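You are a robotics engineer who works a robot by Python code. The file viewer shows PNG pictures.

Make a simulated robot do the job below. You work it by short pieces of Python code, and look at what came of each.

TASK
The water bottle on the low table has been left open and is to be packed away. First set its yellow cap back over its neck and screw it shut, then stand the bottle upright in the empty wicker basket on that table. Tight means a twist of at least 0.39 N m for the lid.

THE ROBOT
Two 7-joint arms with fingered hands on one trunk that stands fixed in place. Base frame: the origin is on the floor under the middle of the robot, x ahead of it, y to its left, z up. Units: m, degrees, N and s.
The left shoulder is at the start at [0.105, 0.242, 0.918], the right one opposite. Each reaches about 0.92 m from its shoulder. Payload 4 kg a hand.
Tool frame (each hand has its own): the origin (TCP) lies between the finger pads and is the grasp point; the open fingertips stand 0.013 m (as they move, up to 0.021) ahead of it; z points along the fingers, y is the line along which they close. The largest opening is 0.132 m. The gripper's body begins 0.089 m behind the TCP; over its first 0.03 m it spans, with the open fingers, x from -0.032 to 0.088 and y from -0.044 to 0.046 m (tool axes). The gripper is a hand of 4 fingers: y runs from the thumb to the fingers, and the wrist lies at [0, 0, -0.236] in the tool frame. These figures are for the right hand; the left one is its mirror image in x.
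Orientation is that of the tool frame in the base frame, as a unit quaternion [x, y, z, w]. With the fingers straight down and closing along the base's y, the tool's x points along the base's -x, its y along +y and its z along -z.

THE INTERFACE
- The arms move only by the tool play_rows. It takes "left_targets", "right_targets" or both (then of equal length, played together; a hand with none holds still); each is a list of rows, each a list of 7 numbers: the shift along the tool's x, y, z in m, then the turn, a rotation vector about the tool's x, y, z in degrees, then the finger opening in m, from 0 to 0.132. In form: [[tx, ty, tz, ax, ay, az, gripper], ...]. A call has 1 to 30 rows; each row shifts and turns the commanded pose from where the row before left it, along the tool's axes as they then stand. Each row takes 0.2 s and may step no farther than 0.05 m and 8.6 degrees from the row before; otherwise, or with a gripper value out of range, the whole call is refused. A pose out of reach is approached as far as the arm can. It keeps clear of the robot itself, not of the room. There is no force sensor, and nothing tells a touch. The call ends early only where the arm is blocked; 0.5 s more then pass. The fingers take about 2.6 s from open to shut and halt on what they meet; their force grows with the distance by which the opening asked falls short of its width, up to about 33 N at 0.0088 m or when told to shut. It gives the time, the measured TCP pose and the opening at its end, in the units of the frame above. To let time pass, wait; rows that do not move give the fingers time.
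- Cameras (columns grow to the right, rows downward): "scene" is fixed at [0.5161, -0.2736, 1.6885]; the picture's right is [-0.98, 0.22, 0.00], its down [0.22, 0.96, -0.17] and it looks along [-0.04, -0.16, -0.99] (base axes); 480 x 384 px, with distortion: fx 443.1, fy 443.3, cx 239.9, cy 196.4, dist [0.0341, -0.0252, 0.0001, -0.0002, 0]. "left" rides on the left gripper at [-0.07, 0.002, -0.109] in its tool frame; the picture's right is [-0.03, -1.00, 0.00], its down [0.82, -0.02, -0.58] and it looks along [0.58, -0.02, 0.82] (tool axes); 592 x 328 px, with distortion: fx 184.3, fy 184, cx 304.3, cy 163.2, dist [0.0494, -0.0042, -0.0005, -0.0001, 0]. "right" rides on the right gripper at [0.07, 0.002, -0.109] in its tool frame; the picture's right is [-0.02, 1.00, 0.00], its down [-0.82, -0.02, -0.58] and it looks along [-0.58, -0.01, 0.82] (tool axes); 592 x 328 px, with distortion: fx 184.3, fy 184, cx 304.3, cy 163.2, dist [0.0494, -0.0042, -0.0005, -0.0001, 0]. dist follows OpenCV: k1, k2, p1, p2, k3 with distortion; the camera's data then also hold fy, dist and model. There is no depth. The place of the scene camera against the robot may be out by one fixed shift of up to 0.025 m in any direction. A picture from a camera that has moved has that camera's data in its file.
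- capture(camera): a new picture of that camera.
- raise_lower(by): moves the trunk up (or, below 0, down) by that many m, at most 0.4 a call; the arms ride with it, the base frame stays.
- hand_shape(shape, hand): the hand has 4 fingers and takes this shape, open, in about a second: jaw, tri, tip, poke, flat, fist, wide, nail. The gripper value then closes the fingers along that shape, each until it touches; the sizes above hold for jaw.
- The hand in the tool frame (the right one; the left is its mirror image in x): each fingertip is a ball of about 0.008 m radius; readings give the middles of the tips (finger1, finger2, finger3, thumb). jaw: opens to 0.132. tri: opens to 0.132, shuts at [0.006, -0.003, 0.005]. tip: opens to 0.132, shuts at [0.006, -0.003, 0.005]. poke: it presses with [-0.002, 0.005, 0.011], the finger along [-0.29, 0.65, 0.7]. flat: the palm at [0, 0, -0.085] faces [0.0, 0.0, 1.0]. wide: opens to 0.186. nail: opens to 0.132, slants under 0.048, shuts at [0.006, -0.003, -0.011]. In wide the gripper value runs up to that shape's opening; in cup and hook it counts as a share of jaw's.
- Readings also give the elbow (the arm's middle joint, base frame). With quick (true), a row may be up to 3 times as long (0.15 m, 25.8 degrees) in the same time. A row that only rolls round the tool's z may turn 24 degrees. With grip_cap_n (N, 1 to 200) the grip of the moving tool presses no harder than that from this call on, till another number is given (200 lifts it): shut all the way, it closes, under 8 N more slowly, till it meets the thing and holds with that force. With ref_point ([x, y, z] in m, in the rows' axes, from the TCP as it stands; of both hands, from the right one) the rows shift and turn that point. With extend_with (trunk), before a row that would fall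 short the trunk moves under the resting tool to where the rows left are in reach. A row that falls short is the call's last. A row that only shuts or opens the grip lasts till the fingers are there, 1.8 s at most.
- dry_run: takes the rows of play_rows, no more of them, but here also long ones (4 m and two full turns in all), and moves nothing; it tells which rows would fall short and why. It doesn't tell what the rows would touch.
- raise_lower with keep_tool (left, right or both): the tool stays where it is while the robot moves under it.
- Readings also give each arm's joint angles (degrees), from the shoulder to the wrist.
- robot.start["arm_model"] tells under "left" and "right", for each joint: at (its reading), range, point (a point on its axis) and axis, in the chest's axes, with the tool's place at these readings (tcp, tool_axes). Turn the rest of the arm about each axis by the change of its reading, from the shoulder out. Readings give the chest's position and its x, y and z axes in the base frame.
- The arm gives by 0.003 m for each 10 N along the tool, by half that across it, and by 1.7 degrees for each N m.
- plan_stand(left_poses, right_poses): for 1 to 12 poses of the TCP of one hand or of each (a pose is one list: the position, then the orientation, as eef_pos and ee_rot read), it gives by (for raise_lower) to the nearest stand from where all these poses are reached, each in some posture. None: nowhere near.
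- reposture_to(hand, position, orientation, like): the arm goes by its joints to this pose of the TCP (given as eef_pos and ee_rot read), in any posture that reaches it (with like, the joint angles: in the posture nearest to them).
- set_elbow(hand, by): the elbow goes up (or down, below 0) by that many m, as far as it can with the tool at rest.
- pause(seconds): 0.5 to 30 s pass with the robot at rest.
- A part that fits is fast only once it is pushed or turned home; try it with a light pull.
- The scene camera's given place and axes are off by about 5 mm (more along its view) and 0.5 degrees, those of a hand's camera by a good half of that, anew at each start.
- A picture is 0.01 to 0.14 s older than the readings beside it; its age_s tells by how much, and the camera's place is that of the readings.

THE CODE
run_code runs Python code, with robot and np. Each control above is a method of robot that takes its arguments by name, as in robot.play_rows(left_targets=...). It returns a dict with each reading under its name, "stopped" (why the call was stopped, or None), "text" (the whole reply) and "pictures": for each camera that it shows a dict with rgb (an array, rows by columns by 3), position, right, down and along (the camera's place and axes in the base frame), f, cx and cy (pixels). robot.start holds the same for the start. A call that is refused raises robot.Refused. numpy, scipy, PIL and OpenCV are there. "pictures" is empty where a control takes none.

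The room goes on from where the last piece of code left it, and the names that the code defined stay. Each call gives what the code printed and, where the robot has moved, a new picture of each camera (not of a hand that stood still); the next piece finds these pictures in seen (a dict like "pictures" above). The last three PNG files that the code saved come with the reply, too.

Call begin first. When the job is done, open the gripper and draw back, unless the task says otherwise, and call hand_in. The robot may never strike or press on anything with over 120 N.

Request:
begin()

```text
The code runs in /workdir/runs/start0.
clock: 0.0
left_eef_pos: [0.3931, -0.0712, 0.9176]
left_ee_rot: [0.0, 1.0, 0.001, -0.001]
left_gripper_width: 0.1318
left_shape: jaw
left_fingertips: [[-0.0177, 0.0743, 0.0048], [0.0179, 0.0745, 0.0045], [0.0183, -0.0743, 0.0054], [-0.0176, -0.0738, 0.0052]]
left_joint angles: [121.9, 0.1, -61.5, 99.4, -71.3, 115.1, 16.7]
left_elbow: [0.4463, 0.2176, 1.0114]
right_eef_pos: [0.4581, -0.4766, 0.8928]
right_ee_rot: [0.0, 1.0, 0.001, -0.001]
right_gripper_width: 0.1318
right_shape: jaw
right_fingertips: [[0.0171, 0.0734, 0.0051], [-0.0183, 0.0734, 0.0054], [-0.0188, -0.0738, 0.0048], [0.0184, -0.0745, 0.005]]
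right_joint angles: [154.9, 78.0, -106.5, 102.7, 105.9, -115.2, -63.2]
right_elbow: [0.1827, -0.5813, 0.9837]
trunk travel left (down, up): [-0.15, 0.605]
chest position: [0.0868, -0.0011, 0.923]
chest axes: [[0.9427, 0.0002, -0.3337], [-0.0002, 1.0, 0.0001], [0.3337, 0.0, 0.9427]]
at 0 s; pictures: scene, right, left
```

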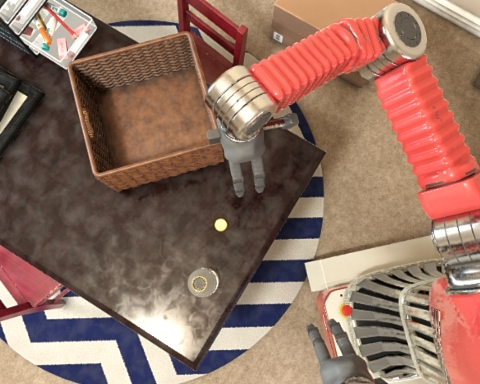

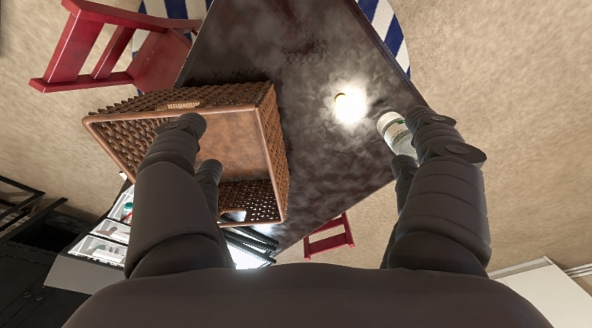

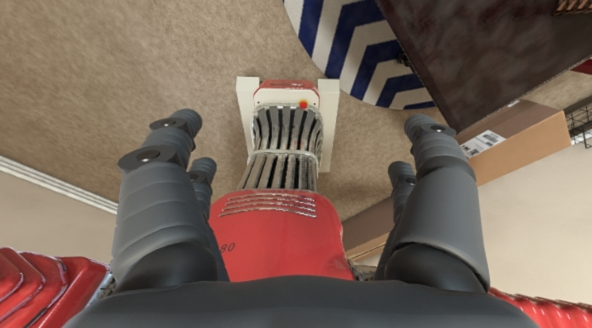

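```python
import numpy as np, cv2
from PIL import Image
s=robot.start
print(s.keys())
for k,v in s.items():
    if k not in('pictures',): print(k, v)
for c,p in s['pictures'].items():
    print(c,{k:v for k,v in p.items() if k!='rgb'})
    im=Image.fromarray(p['rgb']); im.resize((im.width*3,im.height*3),Image.LANCZOS).save(f'{c}.png')
```

```text
dict_keys(['stopped', 'text', 'clock', 'left_eef_pos', 'left_ee_rot', 'left_gripper_width', 'left_shape', 'left_fingertips', 'left_joint angles', 'left_elbow', 'right_eef_pos', 'right_ee_rot', 'right_gripper_width', 'right_shape', 'right_fingertips', 'right_joint angles', 'right_elbow', 'trunk travel left (down, up)', 'chest position', 'chest axes', 'pictures', 'arm_model'])
stopped None
text clock: 0.0
left_eef_pos: [0.3931, -0.0712, 0.9176]
left_ee_rot: [0.0, 1.0, 0.001, -0.001]
left_gripper_width: 0.1318
left_shape: jaw
left_fingertips: [[-0.0177, 0.0743, 0.0048], [0.0179, 0.0745, 0.0045], [0.0183, -0.0743, 0.0054], [-0.0176, -0.0738, 0.0052]]
left_joint angles: [121.9, 0.1, -61.5, 99.4, -71.3, 115.1, 16.7]
left_elbow: [0.4463, 0.2176, 1.0114]
right_eef_pos: [0.4581, -0.4766, 0.8928]
right_ee_rot: [0.0, 1.0, 0.001, -0.001]
right_gripper_width: 0.1318
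right_shape: jaw
right_fingertips: [[0.0171, 0.0734, 0.0051], [-0.0183, 0.0734, 0.0054], [-0.0188, -0.0738, 0.0048], [0.0184, -0.0745, 0.005]]
right_joint angles: [154.9, 78.0, -106.5, 102.7, 105.9, -115.2, -63.2]
right_elbow: [0.1827, -0.5813, 0.9837]
trunk travel left (down, up): [-0.15, 0.605]
chest position: [0.0868, -0.0011, 0.923]
chest axes: [[0.9427, 0.0002, -0.3337], [-0.0002, 1.0, 0.0001], [0.3337, 0.0, 0.9427]]
clock 0.0
left_eef_pos [0.3931, -0.0712, 0.9176]
left_ee_rot [0.0, 1.0, 0.001, -0.001]
left_gripper_width 0.1318
left_shape jaw
left_fingertips [[-0.0177, 0.0743, 0.0048], [0.0179, 0.0745, 0.0045], [0.0183, -0.0743, 0.0054], [-0.0176, -0.0738, 0.0052]]
left_joint angles [121.9, 0.1, -61.5, 99.4, -71.3, 115.1, 16.7]
left_elbow [0.4463, 0.2176, 1.0114]
right_eef_pos [0.4581, -0.4766, 0.8928]
right_ee_rot [0.0, 1.0, 0.001, -0.001]
right_gripper_width 0.1318
right_shape jaw
right_fingertips [[0.0171, 0.0734, 0.0051], [-0.0183, 0.0734, 0.0054], [-0.0188, -0.0738, 0.0048], [0.0184, -0.0745, 0.005]]
right_joint angles [154.9, 78.0, -106.5, 102.7, 105.9, -115.2, -63.2]
right_elbow [0.1827, -0.5813, 0.9837]
trunk travel left (down, up) [-0.15, 0.605]
chest position [0.0868, -0.0011, 0.923]
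chest axes [[0.9427, 0.0002, -0.3337], [-0.0002, 1.0, 0.0001], [0.3337, 0.0, 0.9427]]
arm_model {'left': {'at': [121.93, 0.1, -61.49, 99.43, -71.34, 115.12, 16.74], 'range': [[-66.0, 170.0], [-23.0, 147.0], [-147.0, 147.0], [2.0, 144.0], [-164.0, 164.0], [-115.0, 115.0], [-172.0, 172.0]], 'point': [[0.0185, 0.1705, 0.0012], [0.0185, 0.2424, 0.0012], [0.1085, 0.2426, 0.0574], [0.3107, 0.216, 0.201], [0.2948, 0.121, 0.2519], [0.2089, -0.0714, 0.3215], [0.2272, -0.0714, 0.2696]], 'axis': [[0.0, -1.0, 0.0001], [-0.5298, 0.0001, 0.8481], [-0.8481, -0.0018, -0.5298], [0.4663, -0.4773, -0.7448], [0.3871, 0.8671, -0.3134], [0.9028, -0.2874, 0.3199], [-0.334, 0.0001, 0.9426]], 'slides': [False, False, False, False, False, False, False], 'tcp': [0.2878, -0.0715, 0.0987], 'tool_axes': [[-0.9426, -0.0005, -0.334], [-0.0005, 1.0, -0.0003], [0.334, -0.0001, -0.9426]]}, 'right': {'at': [154.95, 77.98, -106.5, 102.68, 105.87, -115.23, -63.15], 'range': [[-66.0, 170.0], [-23.0, 147.0], [-147.0, 147.0], [2.0, 144.0], [-164.0, 164.0], [-115.0, 115.0], [-172.0, 172.0]], 'point': [[0.0185, -0.1704, 0.0012], [0.0185, -0.2423, 0.0012], [0.0279, -0.3461, 0.0212], [0.0698, -0.582, 0.0905], [0.1415, -0.5673, 0.1712], [0.2787, -0.4764, 0.32], [0.2971, -0.4765, 0.2682]], 'axis': [[0.0, -1.0, 0.0001], [0.9064, 0.0, -0.4224], [0.088, -0.9781, 0.1888], [-0.7517, 0.0592, 0.6569], [0.6184, 0.4095, 0.6707], [0.426, -0.8919, 0.1517], [0.3338, -0.0009, -0.9426]], 'slides': [False, False, False, False, False, False, False], 'tcp': [0.3576, -0.4766, 0.0972], 'tool_axes': [[-0.9426, -0.0007, -0.3338], [-0.0003, 1.0, -0.001], [0.3338, -0.0009, -0.9426]]}}
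scene {'position': array([ 0.5161, -0.2736,  1.6885]), 'right': array([-0.9753,  0.2207,  0.    ]), 'down': array([ 0.2176,  0.9617, -0.1665]), 'along': array([-0.0368, -0.1624, -0.986 ]), 'f': 443.1, 'cx': 239.9, 'cy': 196.4, 'fy': 443.3, 'dist': array([ 0.0341, -0.0252,  0.0001, -0.0002,  0.    ]), 'model': 'radial', 'age_s': 0.026}
right {'position': array([ 0.3873, -0.4743,  0.9991]), 'right': array([2.430e-02, 9.997e-01, 5.000e-04]), 'down': array([ 0.8169, -0.0201,  0.5765]), 'along': array([ 0.5764, -0.0135, -0.8171]), 'f': 184.3, 'cx': 304.3, 'cy': 163.2, 'fy': 184.0, 'dist': array([ 0.0494, -0.0042, -0.0005, -0.0001,  0.    ]), 'model': 'radial', 'age_s': 0.016}
left {'position': array([ 0.4632, -0.0687,  1.0284]), 'right': array([ 0.0253, -0.9997, -0.0013]), 'down': array([-0.8157, -0.0214,  0.5782]), 'along': array([-0.578 , -0.0136, -0.8159]), 'f': 184.3, 'cx': 304.3, 'cy': 163.2, 'fy': 184.0, 'dist': array([ 0.0494, -0.0042, -0.0005, -0.0001,  0.    ]), 'model': 'radial', 'age_s': 0.02}
at 0 s; pictures: scene.png, right.png, left.png
```

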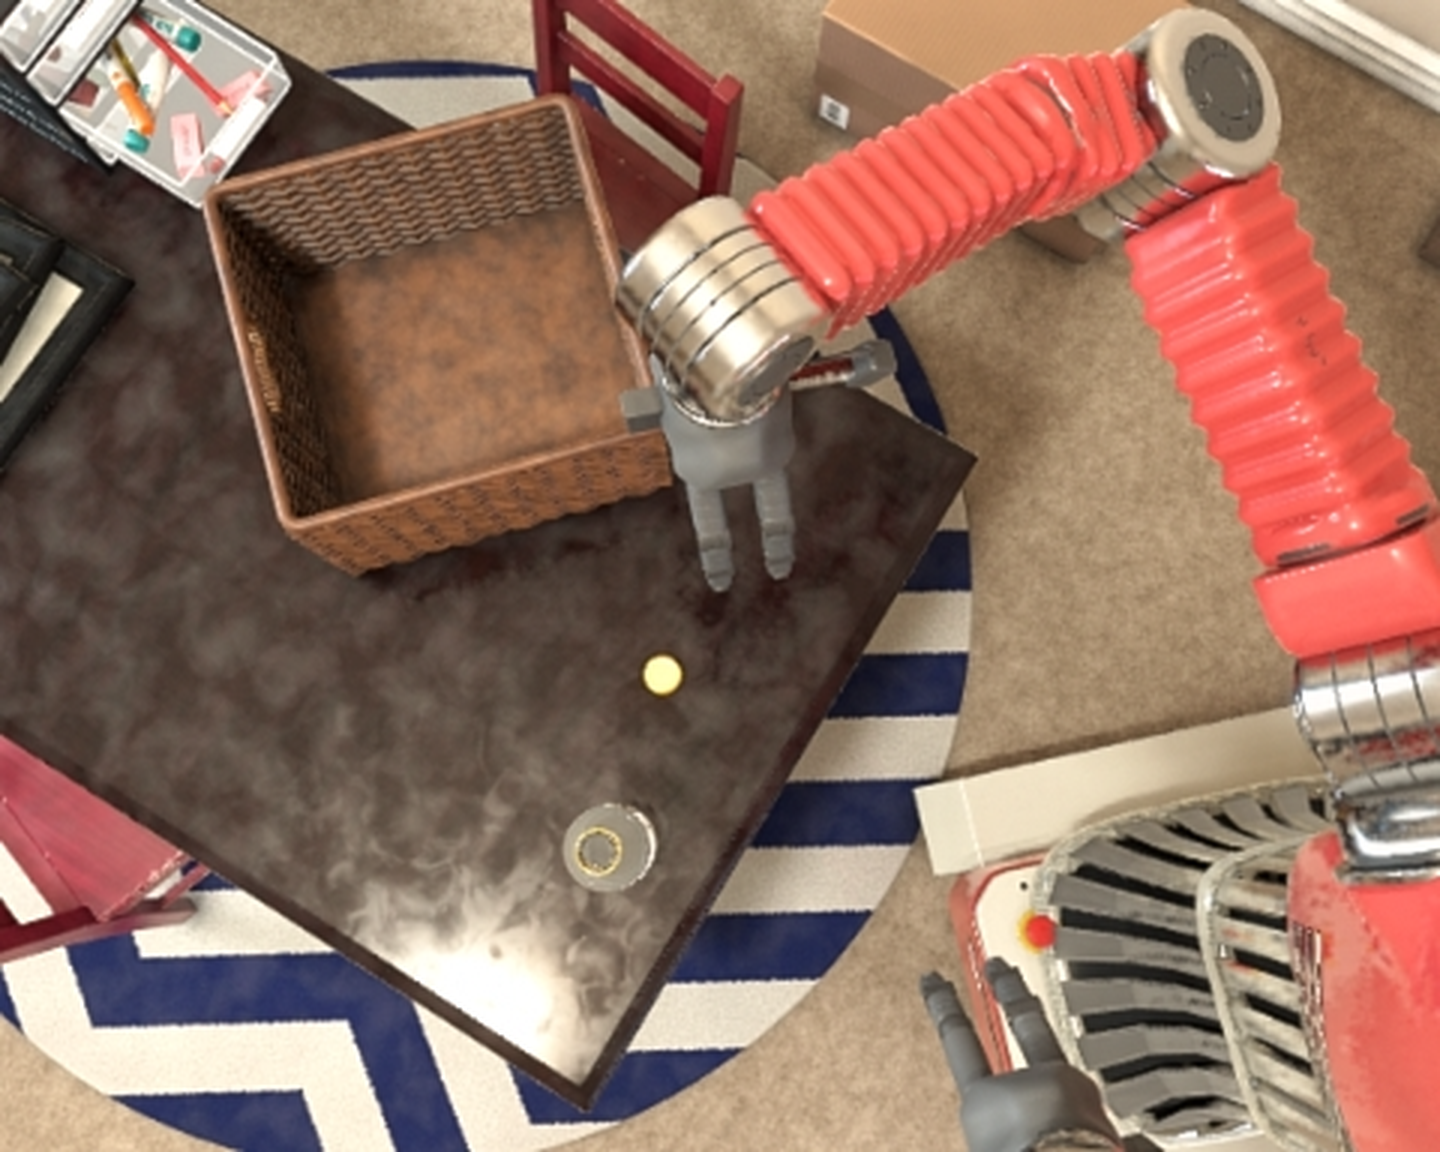

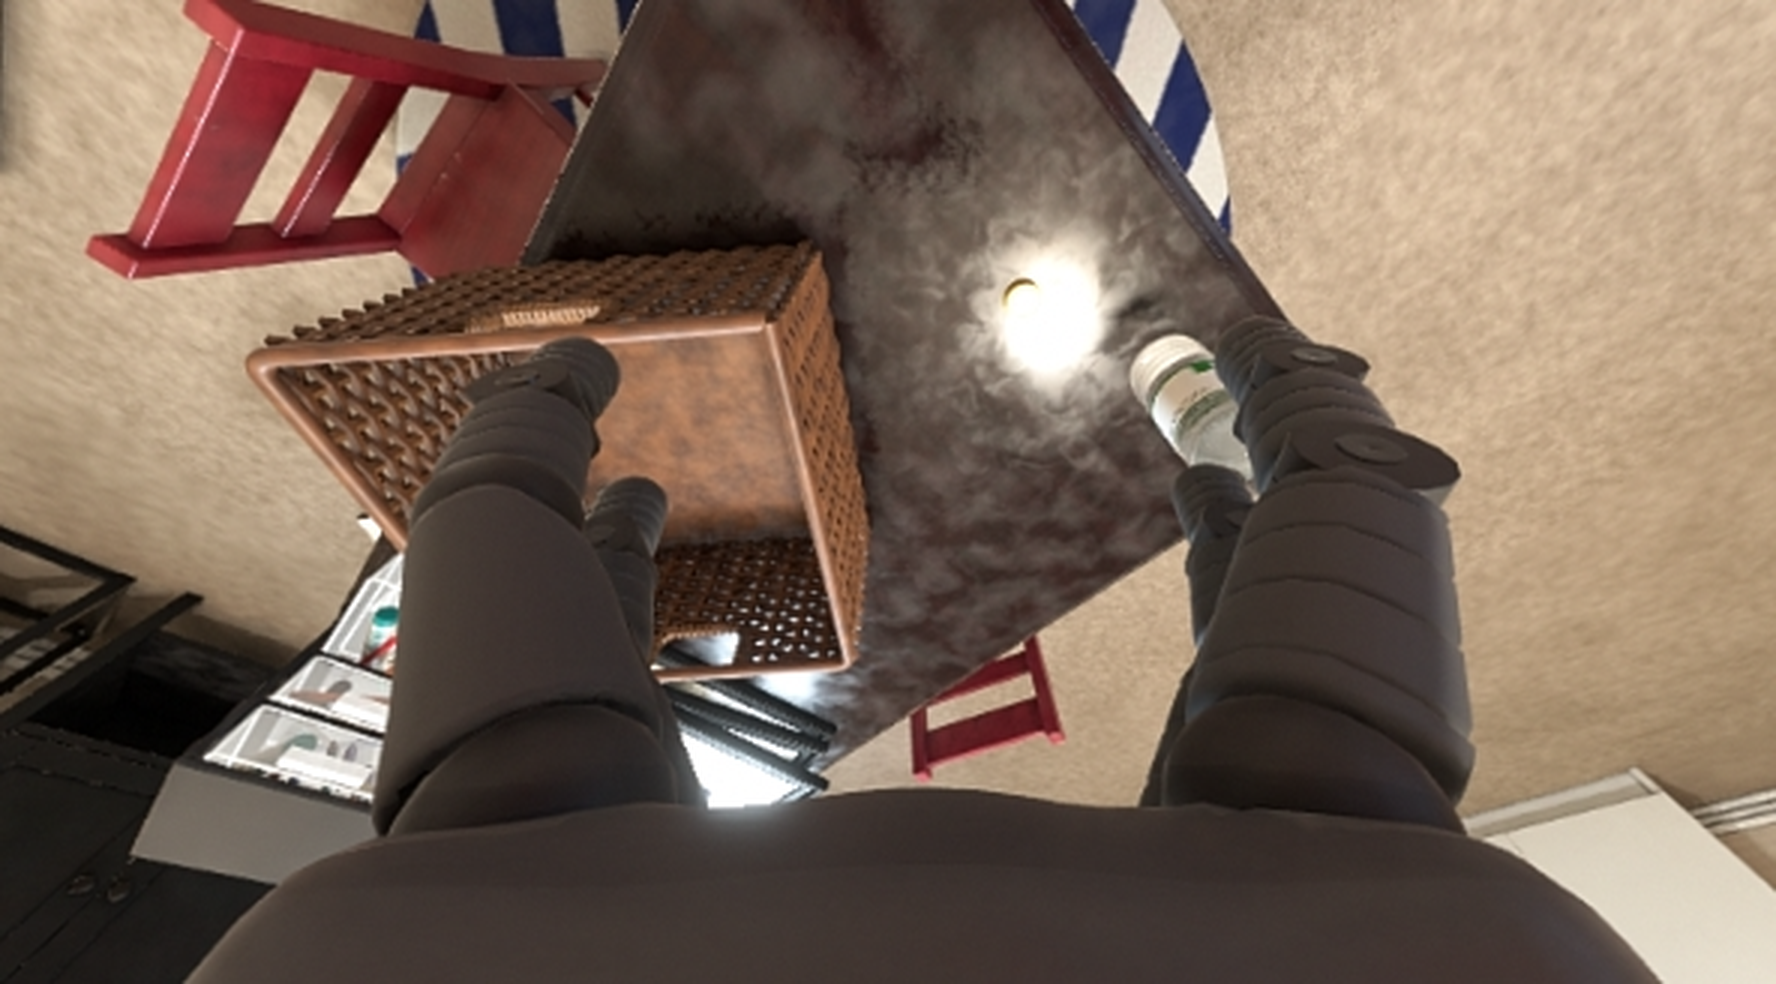

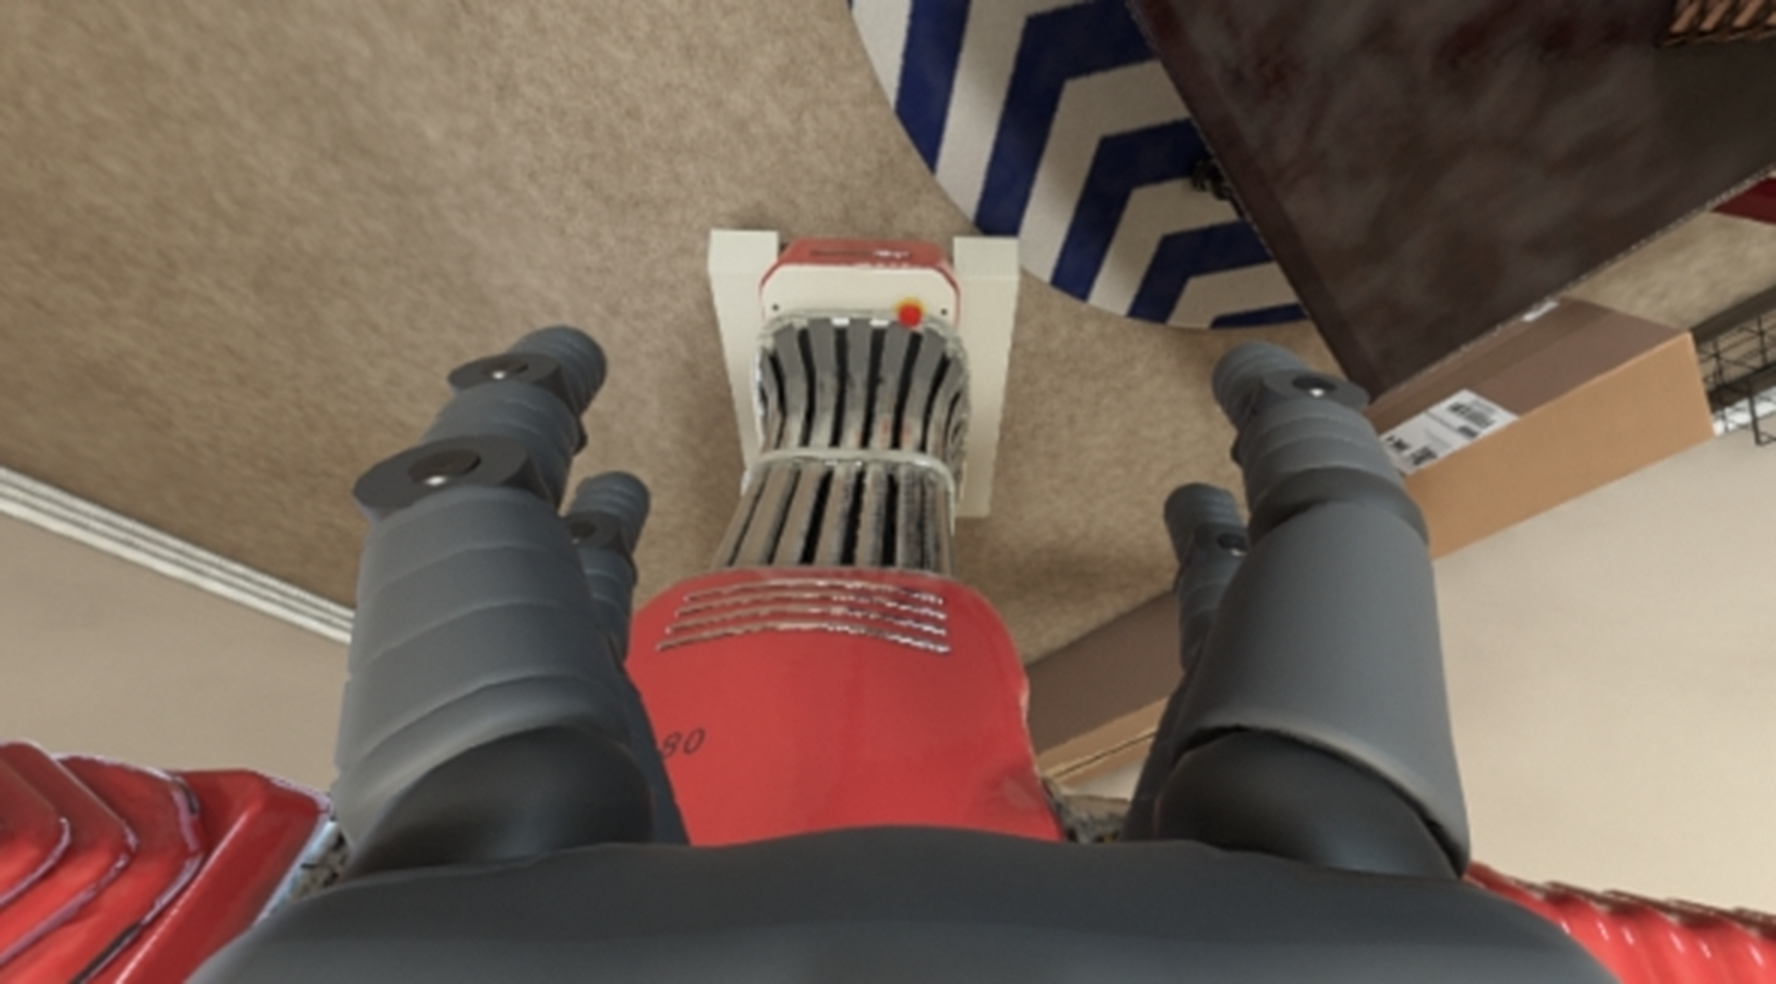

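```python
from scipy.spatial.transform import Rotation as Rot
np.set_printoptions(precision=4,suppress=True)
def K(p): return np.array([[p['f'],0,p['cx']],[0,p.get('fy',p['f']),p['cy']],[0,0,1.]])
def Rc(p): return np.stack([p['right'],p['down'],p['along']],1)
def ray(p,u,v):
    x=cv2.undistortPointsIter(np.array([[[u,v]]],float),K(p),np.array(p['dist'],float),None,None,(cv2.TERM_CRITERIA_COUNT|cv2.TERM_CRITERIA_EPS,100,1e-9))[0,0]
    d=Rc(p)@np.array([x[0],x[1],1.]); return np.array(p['position']),d/np.linalg.norm(d)
def onz(p,u,v,z):
    o,d=ray(p,u,v); return o+d*(z-o[2])/d[2]
def proj(p,X):
    X=np.atleast_2d(X); c=(X-p['position'])@Rc(p)
    uv,_=cv2.projectPoints(c.astype(float),np.zeros(3),np.zeros(3),K(p),np.array(p['dist'],float)); return uv[:,0]
def tri(obs):
    A=np.zeros((3,3));b=np.zeros(3);rs=[]
    for p,u,v in obs:
        o,d=ray(p,u,v);M=np.eye(3)-np.outer(d,d);A+=M;b+=M@o;rs.append((o,M))
    X=np.linalg.solve(A,b);return X,[round(float(np.linalg.norm(M@(X-o))),4) for o,M in rs]
P0=s['pictures']
S,R0,L0=P0['scene'],P0['right'],P0['left']
print('cap',tri([(S,662/3-.33,675/3-.33),(R0,1023/3-.33,298/3-.33)]))
print('table corner',tri([(S,977/3,458/3),(L0,1378/3,398/3)]))
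print('basket rim near',tri([(S,290/3,525/3),(R0,850/3,665/3)]))
print('basket rim',tri([(S,570/3,100/3),(R0,252/3,362/3)]))
print('basket bottom',tri([(S,672/3,485/3),(R0,815/3,245/3)]))
def crop(p,box,name,sc=6):
    im=Image.fromarray(p['rgb']).crop(box); im.resize((im.width*sc,im.height*sc),Image.BICUBIC).save(name)
crop(S,(170,200,250,310),'a.png',10)
crop(R0,(320,70,440,180),'b.png',8)
```

```text
cap (array([ 0.5317, -0.3947,  0.5345]), [0.0105, 0.0105])
table corner (array([ 0.22  , -0.5338,  0.5152]), [0.0025, 0.0025])
basket rim near (array([ 0.7847, -0.5468,  0.6991]), [0.0095, 0.0095])
basket rim (array([ 0.5102, -0.8585,  0.6824]), [0.0024, 0.0024])
basket bottom (array([ 0.4903, -0.5657,  0.5009]), [0.0081, 0.0081])
at 0 s; pictures: a.png, b.png
```

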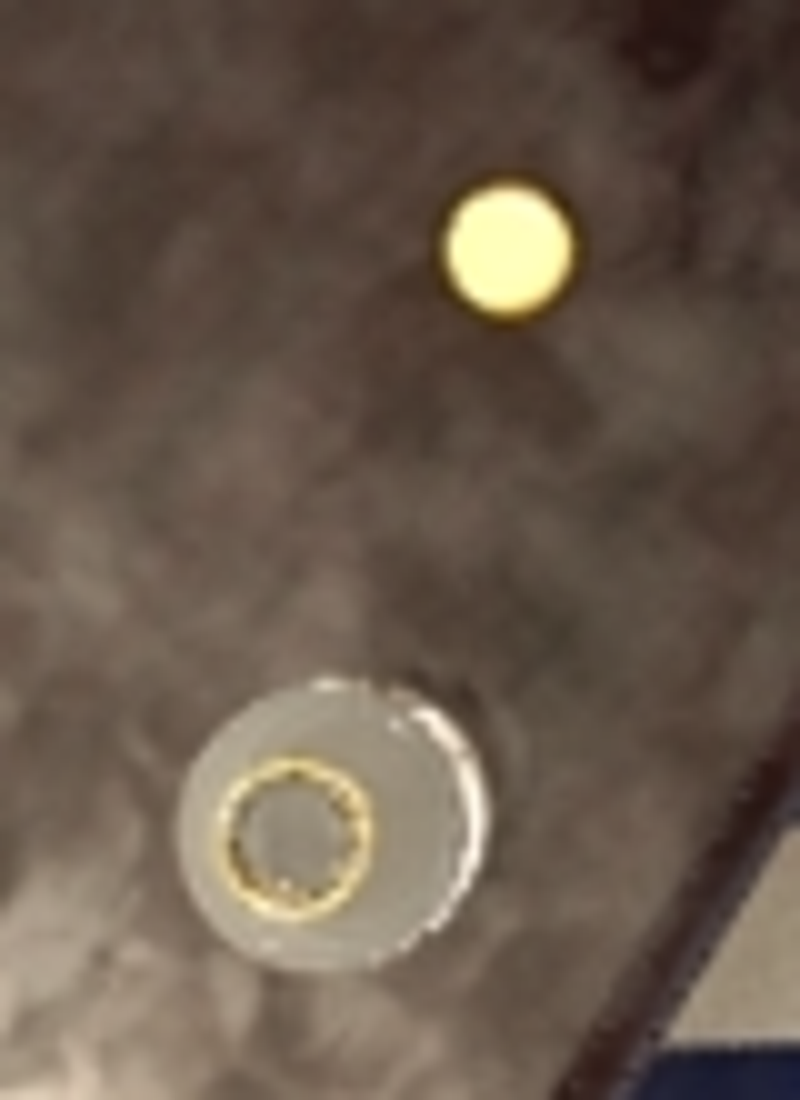

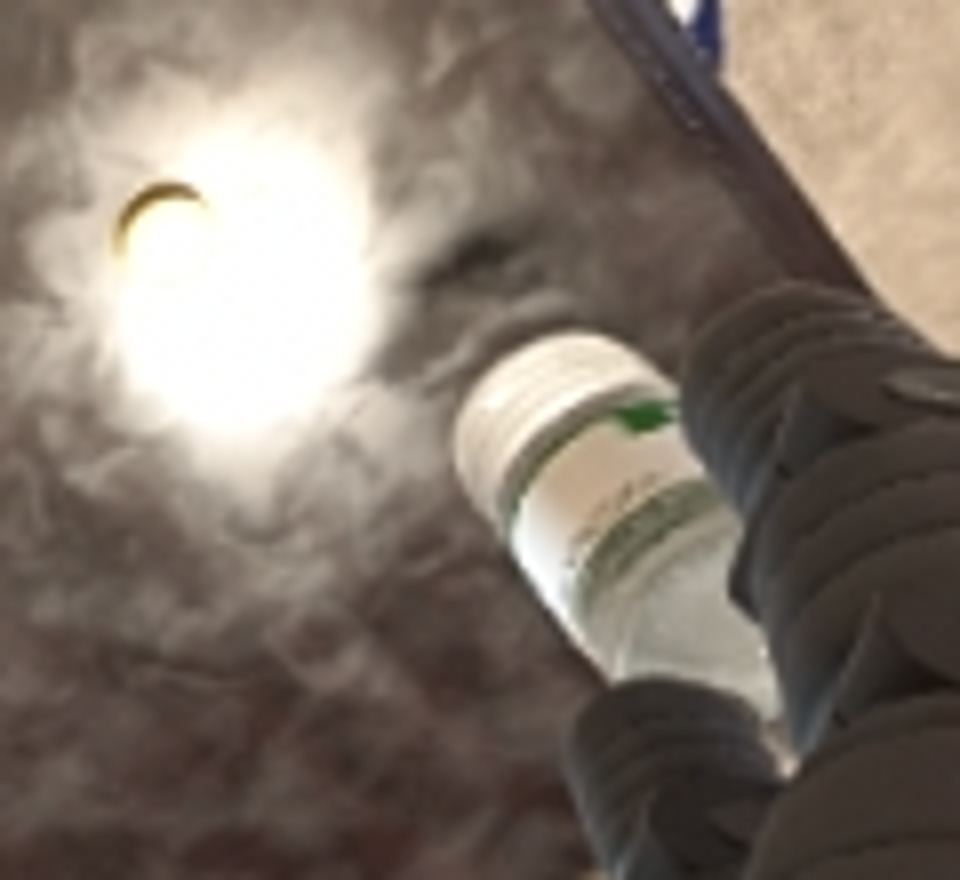

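```python
st=dict(s)
def upd(r):
    global st
    for k,v in r.items():
        if k!='pictures': st[k]=v
    if r.get('stopped'): print('STOPPED:',r['stopped'])
    return r
def pose(h): return np.array(st[h+'_eef_pos']),Rot.from_quat(st[h+'_ee_rot'])
grip={'left':0.132,'right':0.132}
def mkrows(p0,R0_,p1,R1,g,step=0.03,astep=6.,nmin=1):
    dv=(R0_.inv()*R1).as_rotvec(); dp=np.array(p1)-p0
    n=int(max(nmin,np.ceil(np.linalg.norm(dp)/step),np.ceil(np.degrees(np.linalg.norm(dv))/astep)))
    rows=[];Rk=R0_
    for i in range(n):
        t=Rk.inv().apply(dp/n); rows.append([*map(float,t),*map(float,np.degrees(dv/n)),float(g)]); Rk=Rk*Rot.from_rotvec(dv/n)
    return rows
def play(h,rows,**kw):
    r=None
    for i in range(0,len(rows),30):
        r=upd(robot.play_rows(**{h+'_targets':rows[i:i+30]},**kw))
        if r.get('stopped'): print(r['text']);break
    return r
def show(h):
    p,R=pose(h); print(h,'pos',p,'axes x',R.apply([1,0,0]),'z',R.apply([0,0,1]),'w',st[h+'_gripper_width'],'q',st[h+'_joint angles'],'elb',st[h+'_elbow'])
def go(h,p1=None,R1=None,g=None,step=0.03,astep=6.,nmin=1,**kw):
    p0,R0_=pose(h)
    if p1 is None:p1=p0
    if R1 is None:R1=R0_
    if g is not None: grip[h]=g
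    r=play(h,mkrows(p0,R0_,p1,R1,grip[h],step,astep,nmin),**kw); show(h); return r
def dry(h,p1,R1):
    p0,R0_=pose(h)
    rows=mkrows(p0,R0_,p1,R1,grip[h],0.05,8.5)
    r=robot.dry_run(**{h+'_targets':rows[:30]}); print(len(rows),r['text'])
def Rdown(yaw=0): return Rot.from_euler('z',yaw,degrees=True)*Rot.from_quat([0,1,0,0])
def Raxes(z,x):
    z=np.array(z,float);z/=np.linalg.norm(z);x=np.array(x,float);x-=z*(x@z);x/=np.linalg.norm(x);return Rot.from_matrix(np.stack([x,np.cross(z,x),z],1))
def cap_(c): 
    r=robot.capture(camera=c); upd(r); return r['pictures'][c]
def big(p,name,sc=3):
    im=Image.fromarray(p['rgb']); im.resize((im.width*sc,im.height*sc),Image.LANCZOS).save(name)
print(onz(S,199.5,283.5,0.72),onz(S,205,282,0.51))
r=go('right',[0.47,-0.30,0.87],Rdown(0))
print(r['text'])
R1=cap_('right');big(R1,'a.png')
```

```text
[ 0.6061 -0.2677  0.72  ] [ 0.6108 -0.267   0.51  ]
right pos [ 0.4688 -0.3028  0.8734] axes x [-1.    -0.002  0.002] z [-0.002  0.002 -1.   ] w 0.1318 q [150.8, 62.0, -106.2, 115.6, 116.0, -100.5, -36.7] elb [0.2564, -0.5404, 1.0387]
clock: 2.4
left_eef_pos: [0.393, -0.071, 0.9177]
left_ee_rot: [0.0, 1.0, 0.001, -0.002]
left_gripper_width: 0.1318
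left_shape: jaw
left_fingertips: [[-0.0177, 0.0743, 0.0048], [0.0179, 0.0745, 0.0045], [0.0183, -0.0743, 0.0054], [-0.0176, -0.0738, 0.0052]]
left_joint angles: [122.0, 0.1, -61.4, 99.4, -71.3, 115.2, 16.8]
left_elbow: [0.4499, 0.2163, 1.0078]
right_eef_pos: [0.4688, -0.3028, 0.8734]
right_ee_rot: [-0.001, 1.0, 0.001, -0.001]
right_gripper_width: 0.1318
right_shape: jaw
right_fingertips: [[0.0171, 0.0734, 0.0051], [-0.0183, 0.0734, 0.0054], [-0.0188, -0.0738, 0.0048], [0.0184, -0.0745, 0.005]]
right_joint angles: [150.8, 62.0, -106.2, 115.6, 116.0, -100.5, -36.7]
right_elbow: [0.2564, -0.5404, 1.0387]
right joints allow a turn about the tool's z of: [210.0, -140.0]
trunk travel left (down, up): [-0.15, 0.605]
chest position: [0.0869, -0.0011, 0.9227]
chest axes: [[0.9425, 0.0002, -0.3342], [-0.0002, 1.0, 0.0001], [0.3342, 0.0, 0.9425]]
at 2 s; pictures: scene, right, a.png
```

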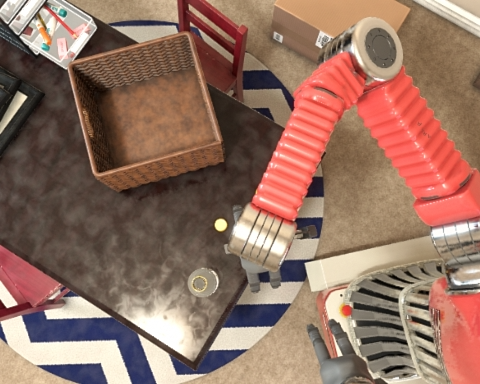

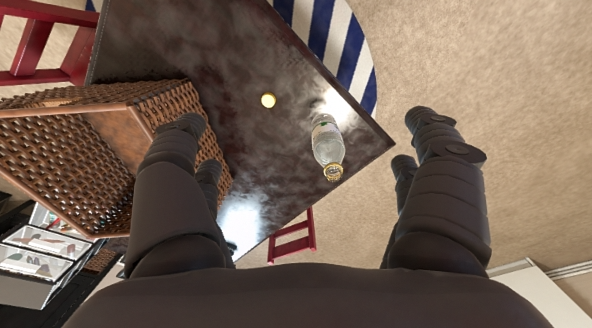

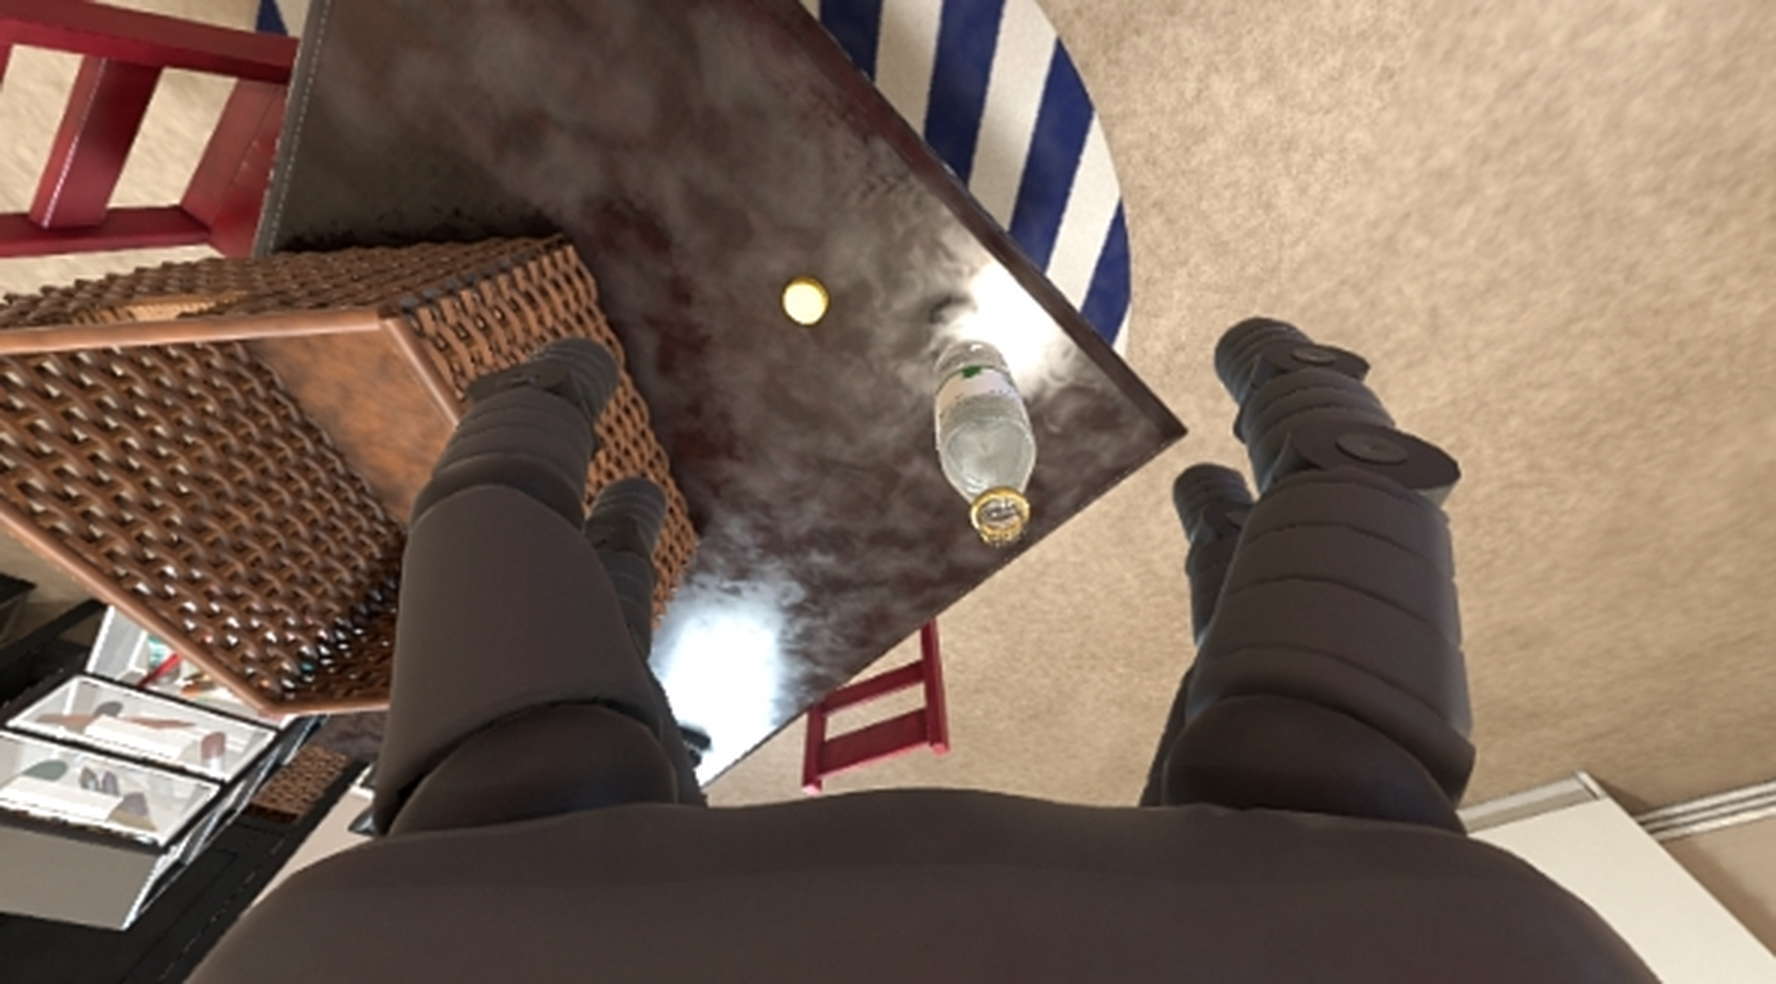

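```python
show('right')
print('cap',tri([(S,220.5,224.6),(R1,805/3-.33,303/3-.33)]))
print('ring',tri([(S,199.2,283.4),(R1,999/3-.33,513/3-.33)]))
print('corner',tri([(S,588/3,1110/3),(R1,1187/3,431/3)]))
print('basket rim',tri([(R0,772/3,320/3),(R1,385/3,315/3)]))
print('basket rim far',tri([(R0,850/3,665/3),(S,290/3,525/3)]))
def Rside(az,pitch=0):
    a=np.radians(az);b=np.radians(pitch)
    return Raxes([np.cos(a)*np.cos(b),np.sin(a)*np.cos(b),-np.sin(b)],[0,0,-1])
B=np.array([0.60,-0.255,0.62])
for az in(-30,-45,-60,-75):
    Rl=Rside(az); zl=Rl.apply([0,0,1])
    print(az,robot.plan_stand(left_poses=[[*(B-0.15*zl),*Rl.as_quat()],[*B,*Rl.as_quat()]],right_poses=[[0.53,-0.39,0.52,0,1,0,0],[0.6,-0.255,0.76,0,1,0,0]])['text'])
    dry('left',B-0.15*zl,Rl)
```

```text
right pos [ 0.4688 -0.3028  0.8734] axes x [-1.    -0.002  0.002] z [-0.002  0.002 -1.   ] w 0.1318 q [150.8, 62.0, -106.2, 115.6, 116.0, -100.5, -36.7] elb [0.2564, -0.5404, 1.0387]
cap (array([ 0.541 , -0.4027,  0.4933]), [0.0041, 0.0041])
ring (array([ 0.6053, -0.2613,  0.7162]), [0.007, 0.007])
corner (array([ 0.6719, -0.0538,  0.5131]), [0.0086, 0.0086])
basket rim (array([ 0.481 , -0.5492,  0.7137]), [0.0013, 0.0013])
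basket rim far (array([ 0.7847, -0.5468,  0.6991]), [0.0095, 0.0095])
-30 by: -0.1
12 left hand would fall short: row 10, 11, 12 (row 10: the arm would meet the robot's body; short by 0.011 m and 3.0 degrees; another posture of the arm reaches the last pose; with extend_with the robot looks for a place from which the rows are in reach)
left fingertips at the last pose, as now bent (base frame): [[0.511, -0.119, 0.64], [0.511, -0.119, 0.604], [0.438, -0.247, 0.604], [0.437, -0.247, 0.64]]
-45 by: -0.1
12 left hand would fall short: row 9, 10, 11, 12 (row 9: joint 5 at its end (1 is at the shoulder); short by 0.015 m and 4.0 degrees; another posture of the arm reaches the last pose; with extend_with the robot looks for a place from which the rows are in reach)
left fingertips at the last pose, as now bent (base frame): [[0.55, -0.101, 0.641], [0.55, -0.101, 0.605], [0.446, -0.206, 0.604], [0.445, -0.206, 0.64]]
-60 by: -0.1
13 left hand would fall short: row 9, 10, 11, 12, 13 (row 9: joint 5 at its end (1 is at the shoulder); short by 0.011 m and 3.0 degrees; another posture of the arm reaches the last pose; with extend_with the robot looks for a place from which the rows are in reach)
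left fingertips at the last pose, as now bent (base frame): [[0.592, -0.094, 0.641], [0.592, -0.094, 0.605], [0.464, -0.168, 0.604], [0.463, -0.168, 0.64]]
-75 by: -0.1
14 every row is in reach
left fingertips at the last pose, as now bent (base frame): [[0.634, -0.097, 0.641], [0.634, -0.097, 0.605], [0.491, -0.135, 0.604], [0.491, -0.135, 0.64]]
at 2 s; pictures: scene
```

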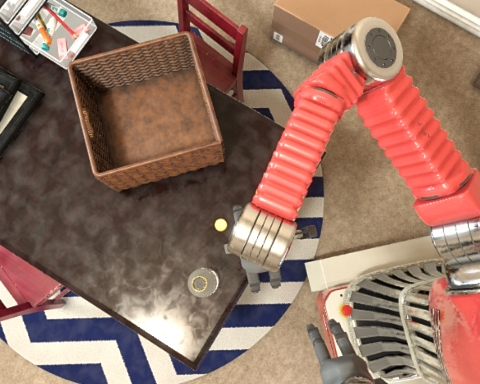

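```python
from scipy.optimize import least_squares
AM=s['arm_model']
def chest():
    return np.array(st['chest position']),np.array(st['chest axes']).T
def fk(h,q,ch=None):
    m=AM[h];R=np.eye(3);t=np.zeros(3);pts=[]
    for i in range(7):
        a=np.array(m['axis'][i]);a=a/np.linalg.norm(a);p=np.array(m['point'][i])
        pts.append(R@p+t)
        Ri=Rot.from_rotvec(a*np.radians(q[i]-m['at'][i])).as_matrix()
        t=R@(p-Ri@p)+t;R=R@Ri
    c,C=ch or chest()
    return c+C@(R@np.array(m['tcp'])+t),Rot.from_matrix(C@R@np.array(m['tool_axes']).T),[c+C@p for p in pts]
for h in('left','right'):
    p,R,pts=fk(h,st[h+'_joint angles']);print(p,R.as_quat(),pts[3],st[h+'_eef_pos'],st[h+'_elbow'])
def ik(h,p,R,q0,ch=None,w=1e-4):
    rg=np.array(AM[h]['range'])
    q0=np.clip(q0,rg[:,0]+.01,rg[:,1]-.01)
    def f(q):
        a,b,_=fk(h,q,ch);return np.r_[a-p,0.3*(b*R.inv()).as_rotvec(),w*np.radians(q-q0)]
    o=least_squares(f,q0,bounds=(rg[:,0],rg[:,1]),x_scale=50,max_nfev=60);return o.x,np.linalg.norm(o.fun[:6])
def sols(h,p,R,n=20,ch=None):
    rg=np.array(AM[h]['range']);rs=np.random.RandomState(0);out=[]
    for i in range(n):
        q,e=ik(h,p,R,rs.uniform(rg[:,0],rg[:,1]),ch)
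        if e<0.002: out.append((np.min(np.minimum(q-rg[:,0],rg[:,1]-q)),q,fk(h,q,ch)[2][3]))
    out.sort(key=lambda x:-x[0]);return out
for az in(-45,-60,-75):
    print(az)
    for m,q,e in sols('left',B,Rside(az),12)[:5]: print(round(m),q.round(0),e)
print('right')
for p in([0.54,-0.40,0.52],[0.6,-0.26,0.73]):
    for m,q,e in sols('right',np.array(p),Rdown(0),12)[:5]: print(round(m),q.round(0),e)
```

```text
[ 0.3911 -0.0723  0.9204] [-0.0008  1.     -0.0001  0.0003] [0.4467 0.215  1.0088] [0.393, -0.071, 0.9177] [0.4499, 0.2163, 1.0078]
[ 0.4675 -0.303   0.8744] [ 0.0002  1.     -0.      0.    ] [ 0.2548 -0.5417  1.0381] [0.4688, -0.3028, 0.8734] [0.2564, -0.5404, 1.0387]
-45
21 [ 47.  -2. -64.  83. 132.  20. -18.] [0.2807 0.2024 0.6119]
12 [  76.    2. -101.   83.  -48.  -45. -160.] [0.3963 0.2235 0.7161]
10 [  73.    2.  -97.   83.  -49.  -43. -162.] [0.3881 0.2258 0.7045]
6 [  29.  -17.  -38.   83. -157.   12. -120.] [0.1816 0.121  0.5927]
3 [  26.  -20.  -34.   83. -145.   14. -137.] [0.1686 0.1047 0.5963]
-60
26 [ 54.   3. -66.  80. -11.  -3. 133.] [0.3152 0.2318 0.632 ]
25 [ 53.   2. -64.  80.  13.  -3. 108.] [0.3096 0.2286 0.6281]
25 [ 52.   2. -63.  80.  15.  -3. 105.] [0.3089 0.2281 0.6277]
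24 [  50.    1.  -59.   80. -130.    5. -114.] [0.2961 0.2198 0.6195]
22 [  47.   -1.  -55.   80. -117.    9. -131.] [0.2818 0.2093 0.6117]
-75
29 [ 69.   6. -80.  71.   0.  14. 139.] [0.378  0.2499 0.6914]
26 [  77.    7.  -94.   71. -138.  -18.  -71.] [0.4043 0.2522 0.7276]
23 [ 54.   0. -55.  71. 114. -24.   5.] [0.3203 0.217  0.6367]
1 [  72.    7.  -85.   71. -163.  -15.  -54.] [0.3883 0.252  0.7045]
1 [  41.  -15.  -26.   71.  -99.   46. -171.] [0.2549 0.1369 0.6134]
right
43 [ 100.   65. -104.   99.  -98.   68.  126.] [ 0.2775 -0.5514  0.8814]
35 [ 73.  64. -69.  99.  73. -80. -57.] [ 0.2556 -0.5498  0.8208]
21 [ 51.  56. -37.  99.  62. -94. -63.] [ 0.2373 -0.5257  0.7481]
20 [  50.   55.  -36.   99. -119.   95.  117.] [ 0.2369 -0.5243  0.7455]
3 [  62.  -20.   54.   99.  -47. -108. -147.] [ 0.3481 -0.1461  0.6782]
21 [115.  48. -90.  97. -86.  94. 139.] [ 0.3631 -0.4854  0.9439]
12 [-47. 135.  64.  97. 106. -80. -43.] [ 0.3566 -0.4744  1.0139]
4 [  93.   44.  -59.   97.   80. -111.  -42.] [ 0.3722 -0.4687  0.8566]
1 [  90.   42.  -54.   97. -103.  114.  137.] [ 0.3741 -0.4615  0.8408]
at 2 s; pictures: none, as the robot has not moved
```

```python
Rl=Rside(-75); zl=Rl.apply([0,0,1])
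T=np.array([0.60,-0.255,0.70])-0.17*zl
dry('left',T,Rl)
r=go('left',T,Rl,step=0.025,astep=5)
upd(robot.pause(seconds=0.5));show('left');show('right')
L1=cap_('left');big(L1,'a.png')
```

```text
14 every row is in reach
left fingertips at the last pose, as now bent (base frame): [[0.628, -0.077, 0.721], [0.629, -0.077, 0.685], [0.486, -0.116, 0.684], [0.486, -0.115, 0.72]]
left pos [ 0.5561 -0.0912  0.7019] axes x [ 0.0014 -0.0028 -1.    ] z [ 0.2588 -0.9659  0.0031] w 0.1318 q [79.7, 37.4, -88.7, 106.9, -138.9, -9.7, -69.1] elb [0.3641, 0.4303, 0.7696]
left pos [ 0.5561 -0.0912  0.7015] axes x [ 0.0014 -0.0028 -1.    ] z [ 0.2588 -0.9659  0.0031] w 0.1318 q [79.7, 37.4, -88.8, 106.9, -138.9, -9.7, -69.1] elb [0.3641, 0.4303, 0.7696]
right pos [ 0.4695 -0.3024  0.8741] axes x [-1.    -0.002  0.002] z [-0.002  0.002 -1.   ] w 0.1318 q [150.4, 61.9, -105.6, 115.4, 116.0, -100.8, -36.7] elb [0.2555, -0.5393, 1.0372]
at 9 s; pictures: scene, left, a.png
```

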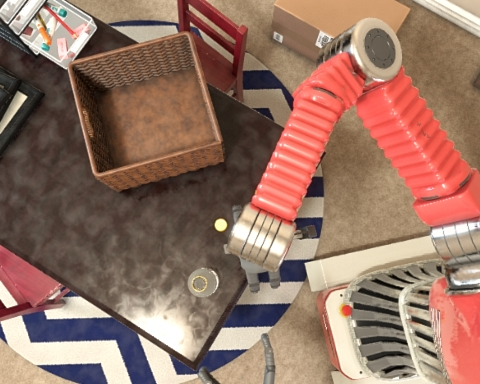

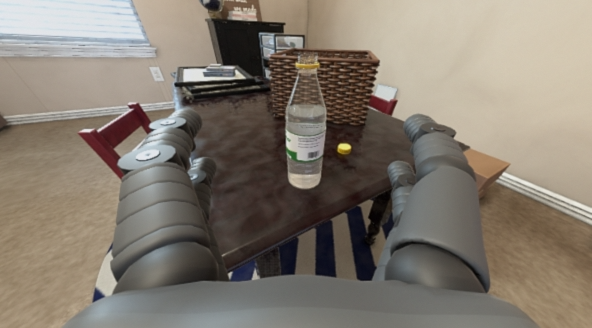

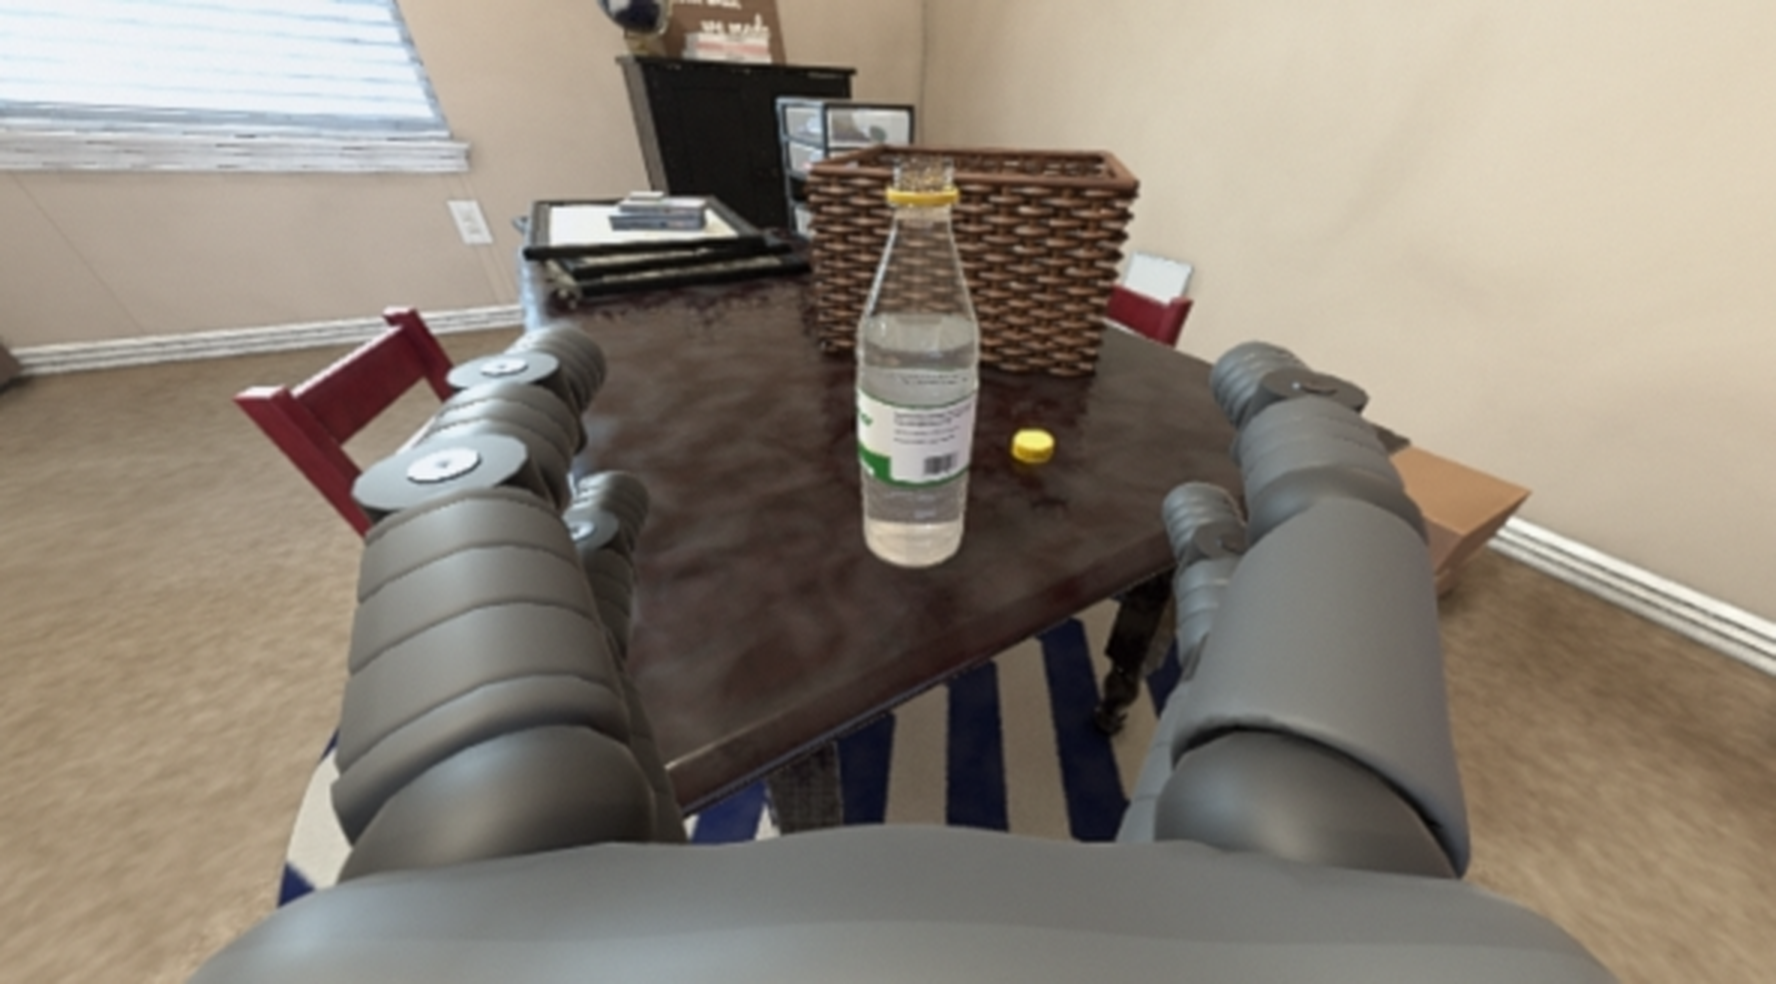

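```python
R1=cap_('right')
def crop(p,box,name,sc=6,grid=10):
    im=Image.fromarray(p['rgb']).crop(box); a=np.array(im.resize((im.width*sc,im.height*sc),Image.BICUBIC))
    if grid:
        for u in range((box[0]//grid+1)*grid,box[2],grid):
            x=int((u-box[0]+.5)*sc); cv2.line(a,(x,0),(x,10),(0,255,255),1); cv2.putText(a,str(u),(x-14,22),0,0.42,(0,255,255),1)
        for v in range((box[1]//grid+1)*grid,box[3],grid):
            y=int((v-box[1]+.5)*sc); cv2.line(a,(0,y),(10,y),(0,255,255),1); cv2.putText(a,str(v),(12,y+4),0,0.42,(0,255,255),1)
    Image.fromarray(a).save(name)
crop(L1,(270,40,370,200),'a.png',8)
crop(R1,(250,80,360,195),'b.png',10)
```

```text
at 9 s; pictures: a.png, b.png
```

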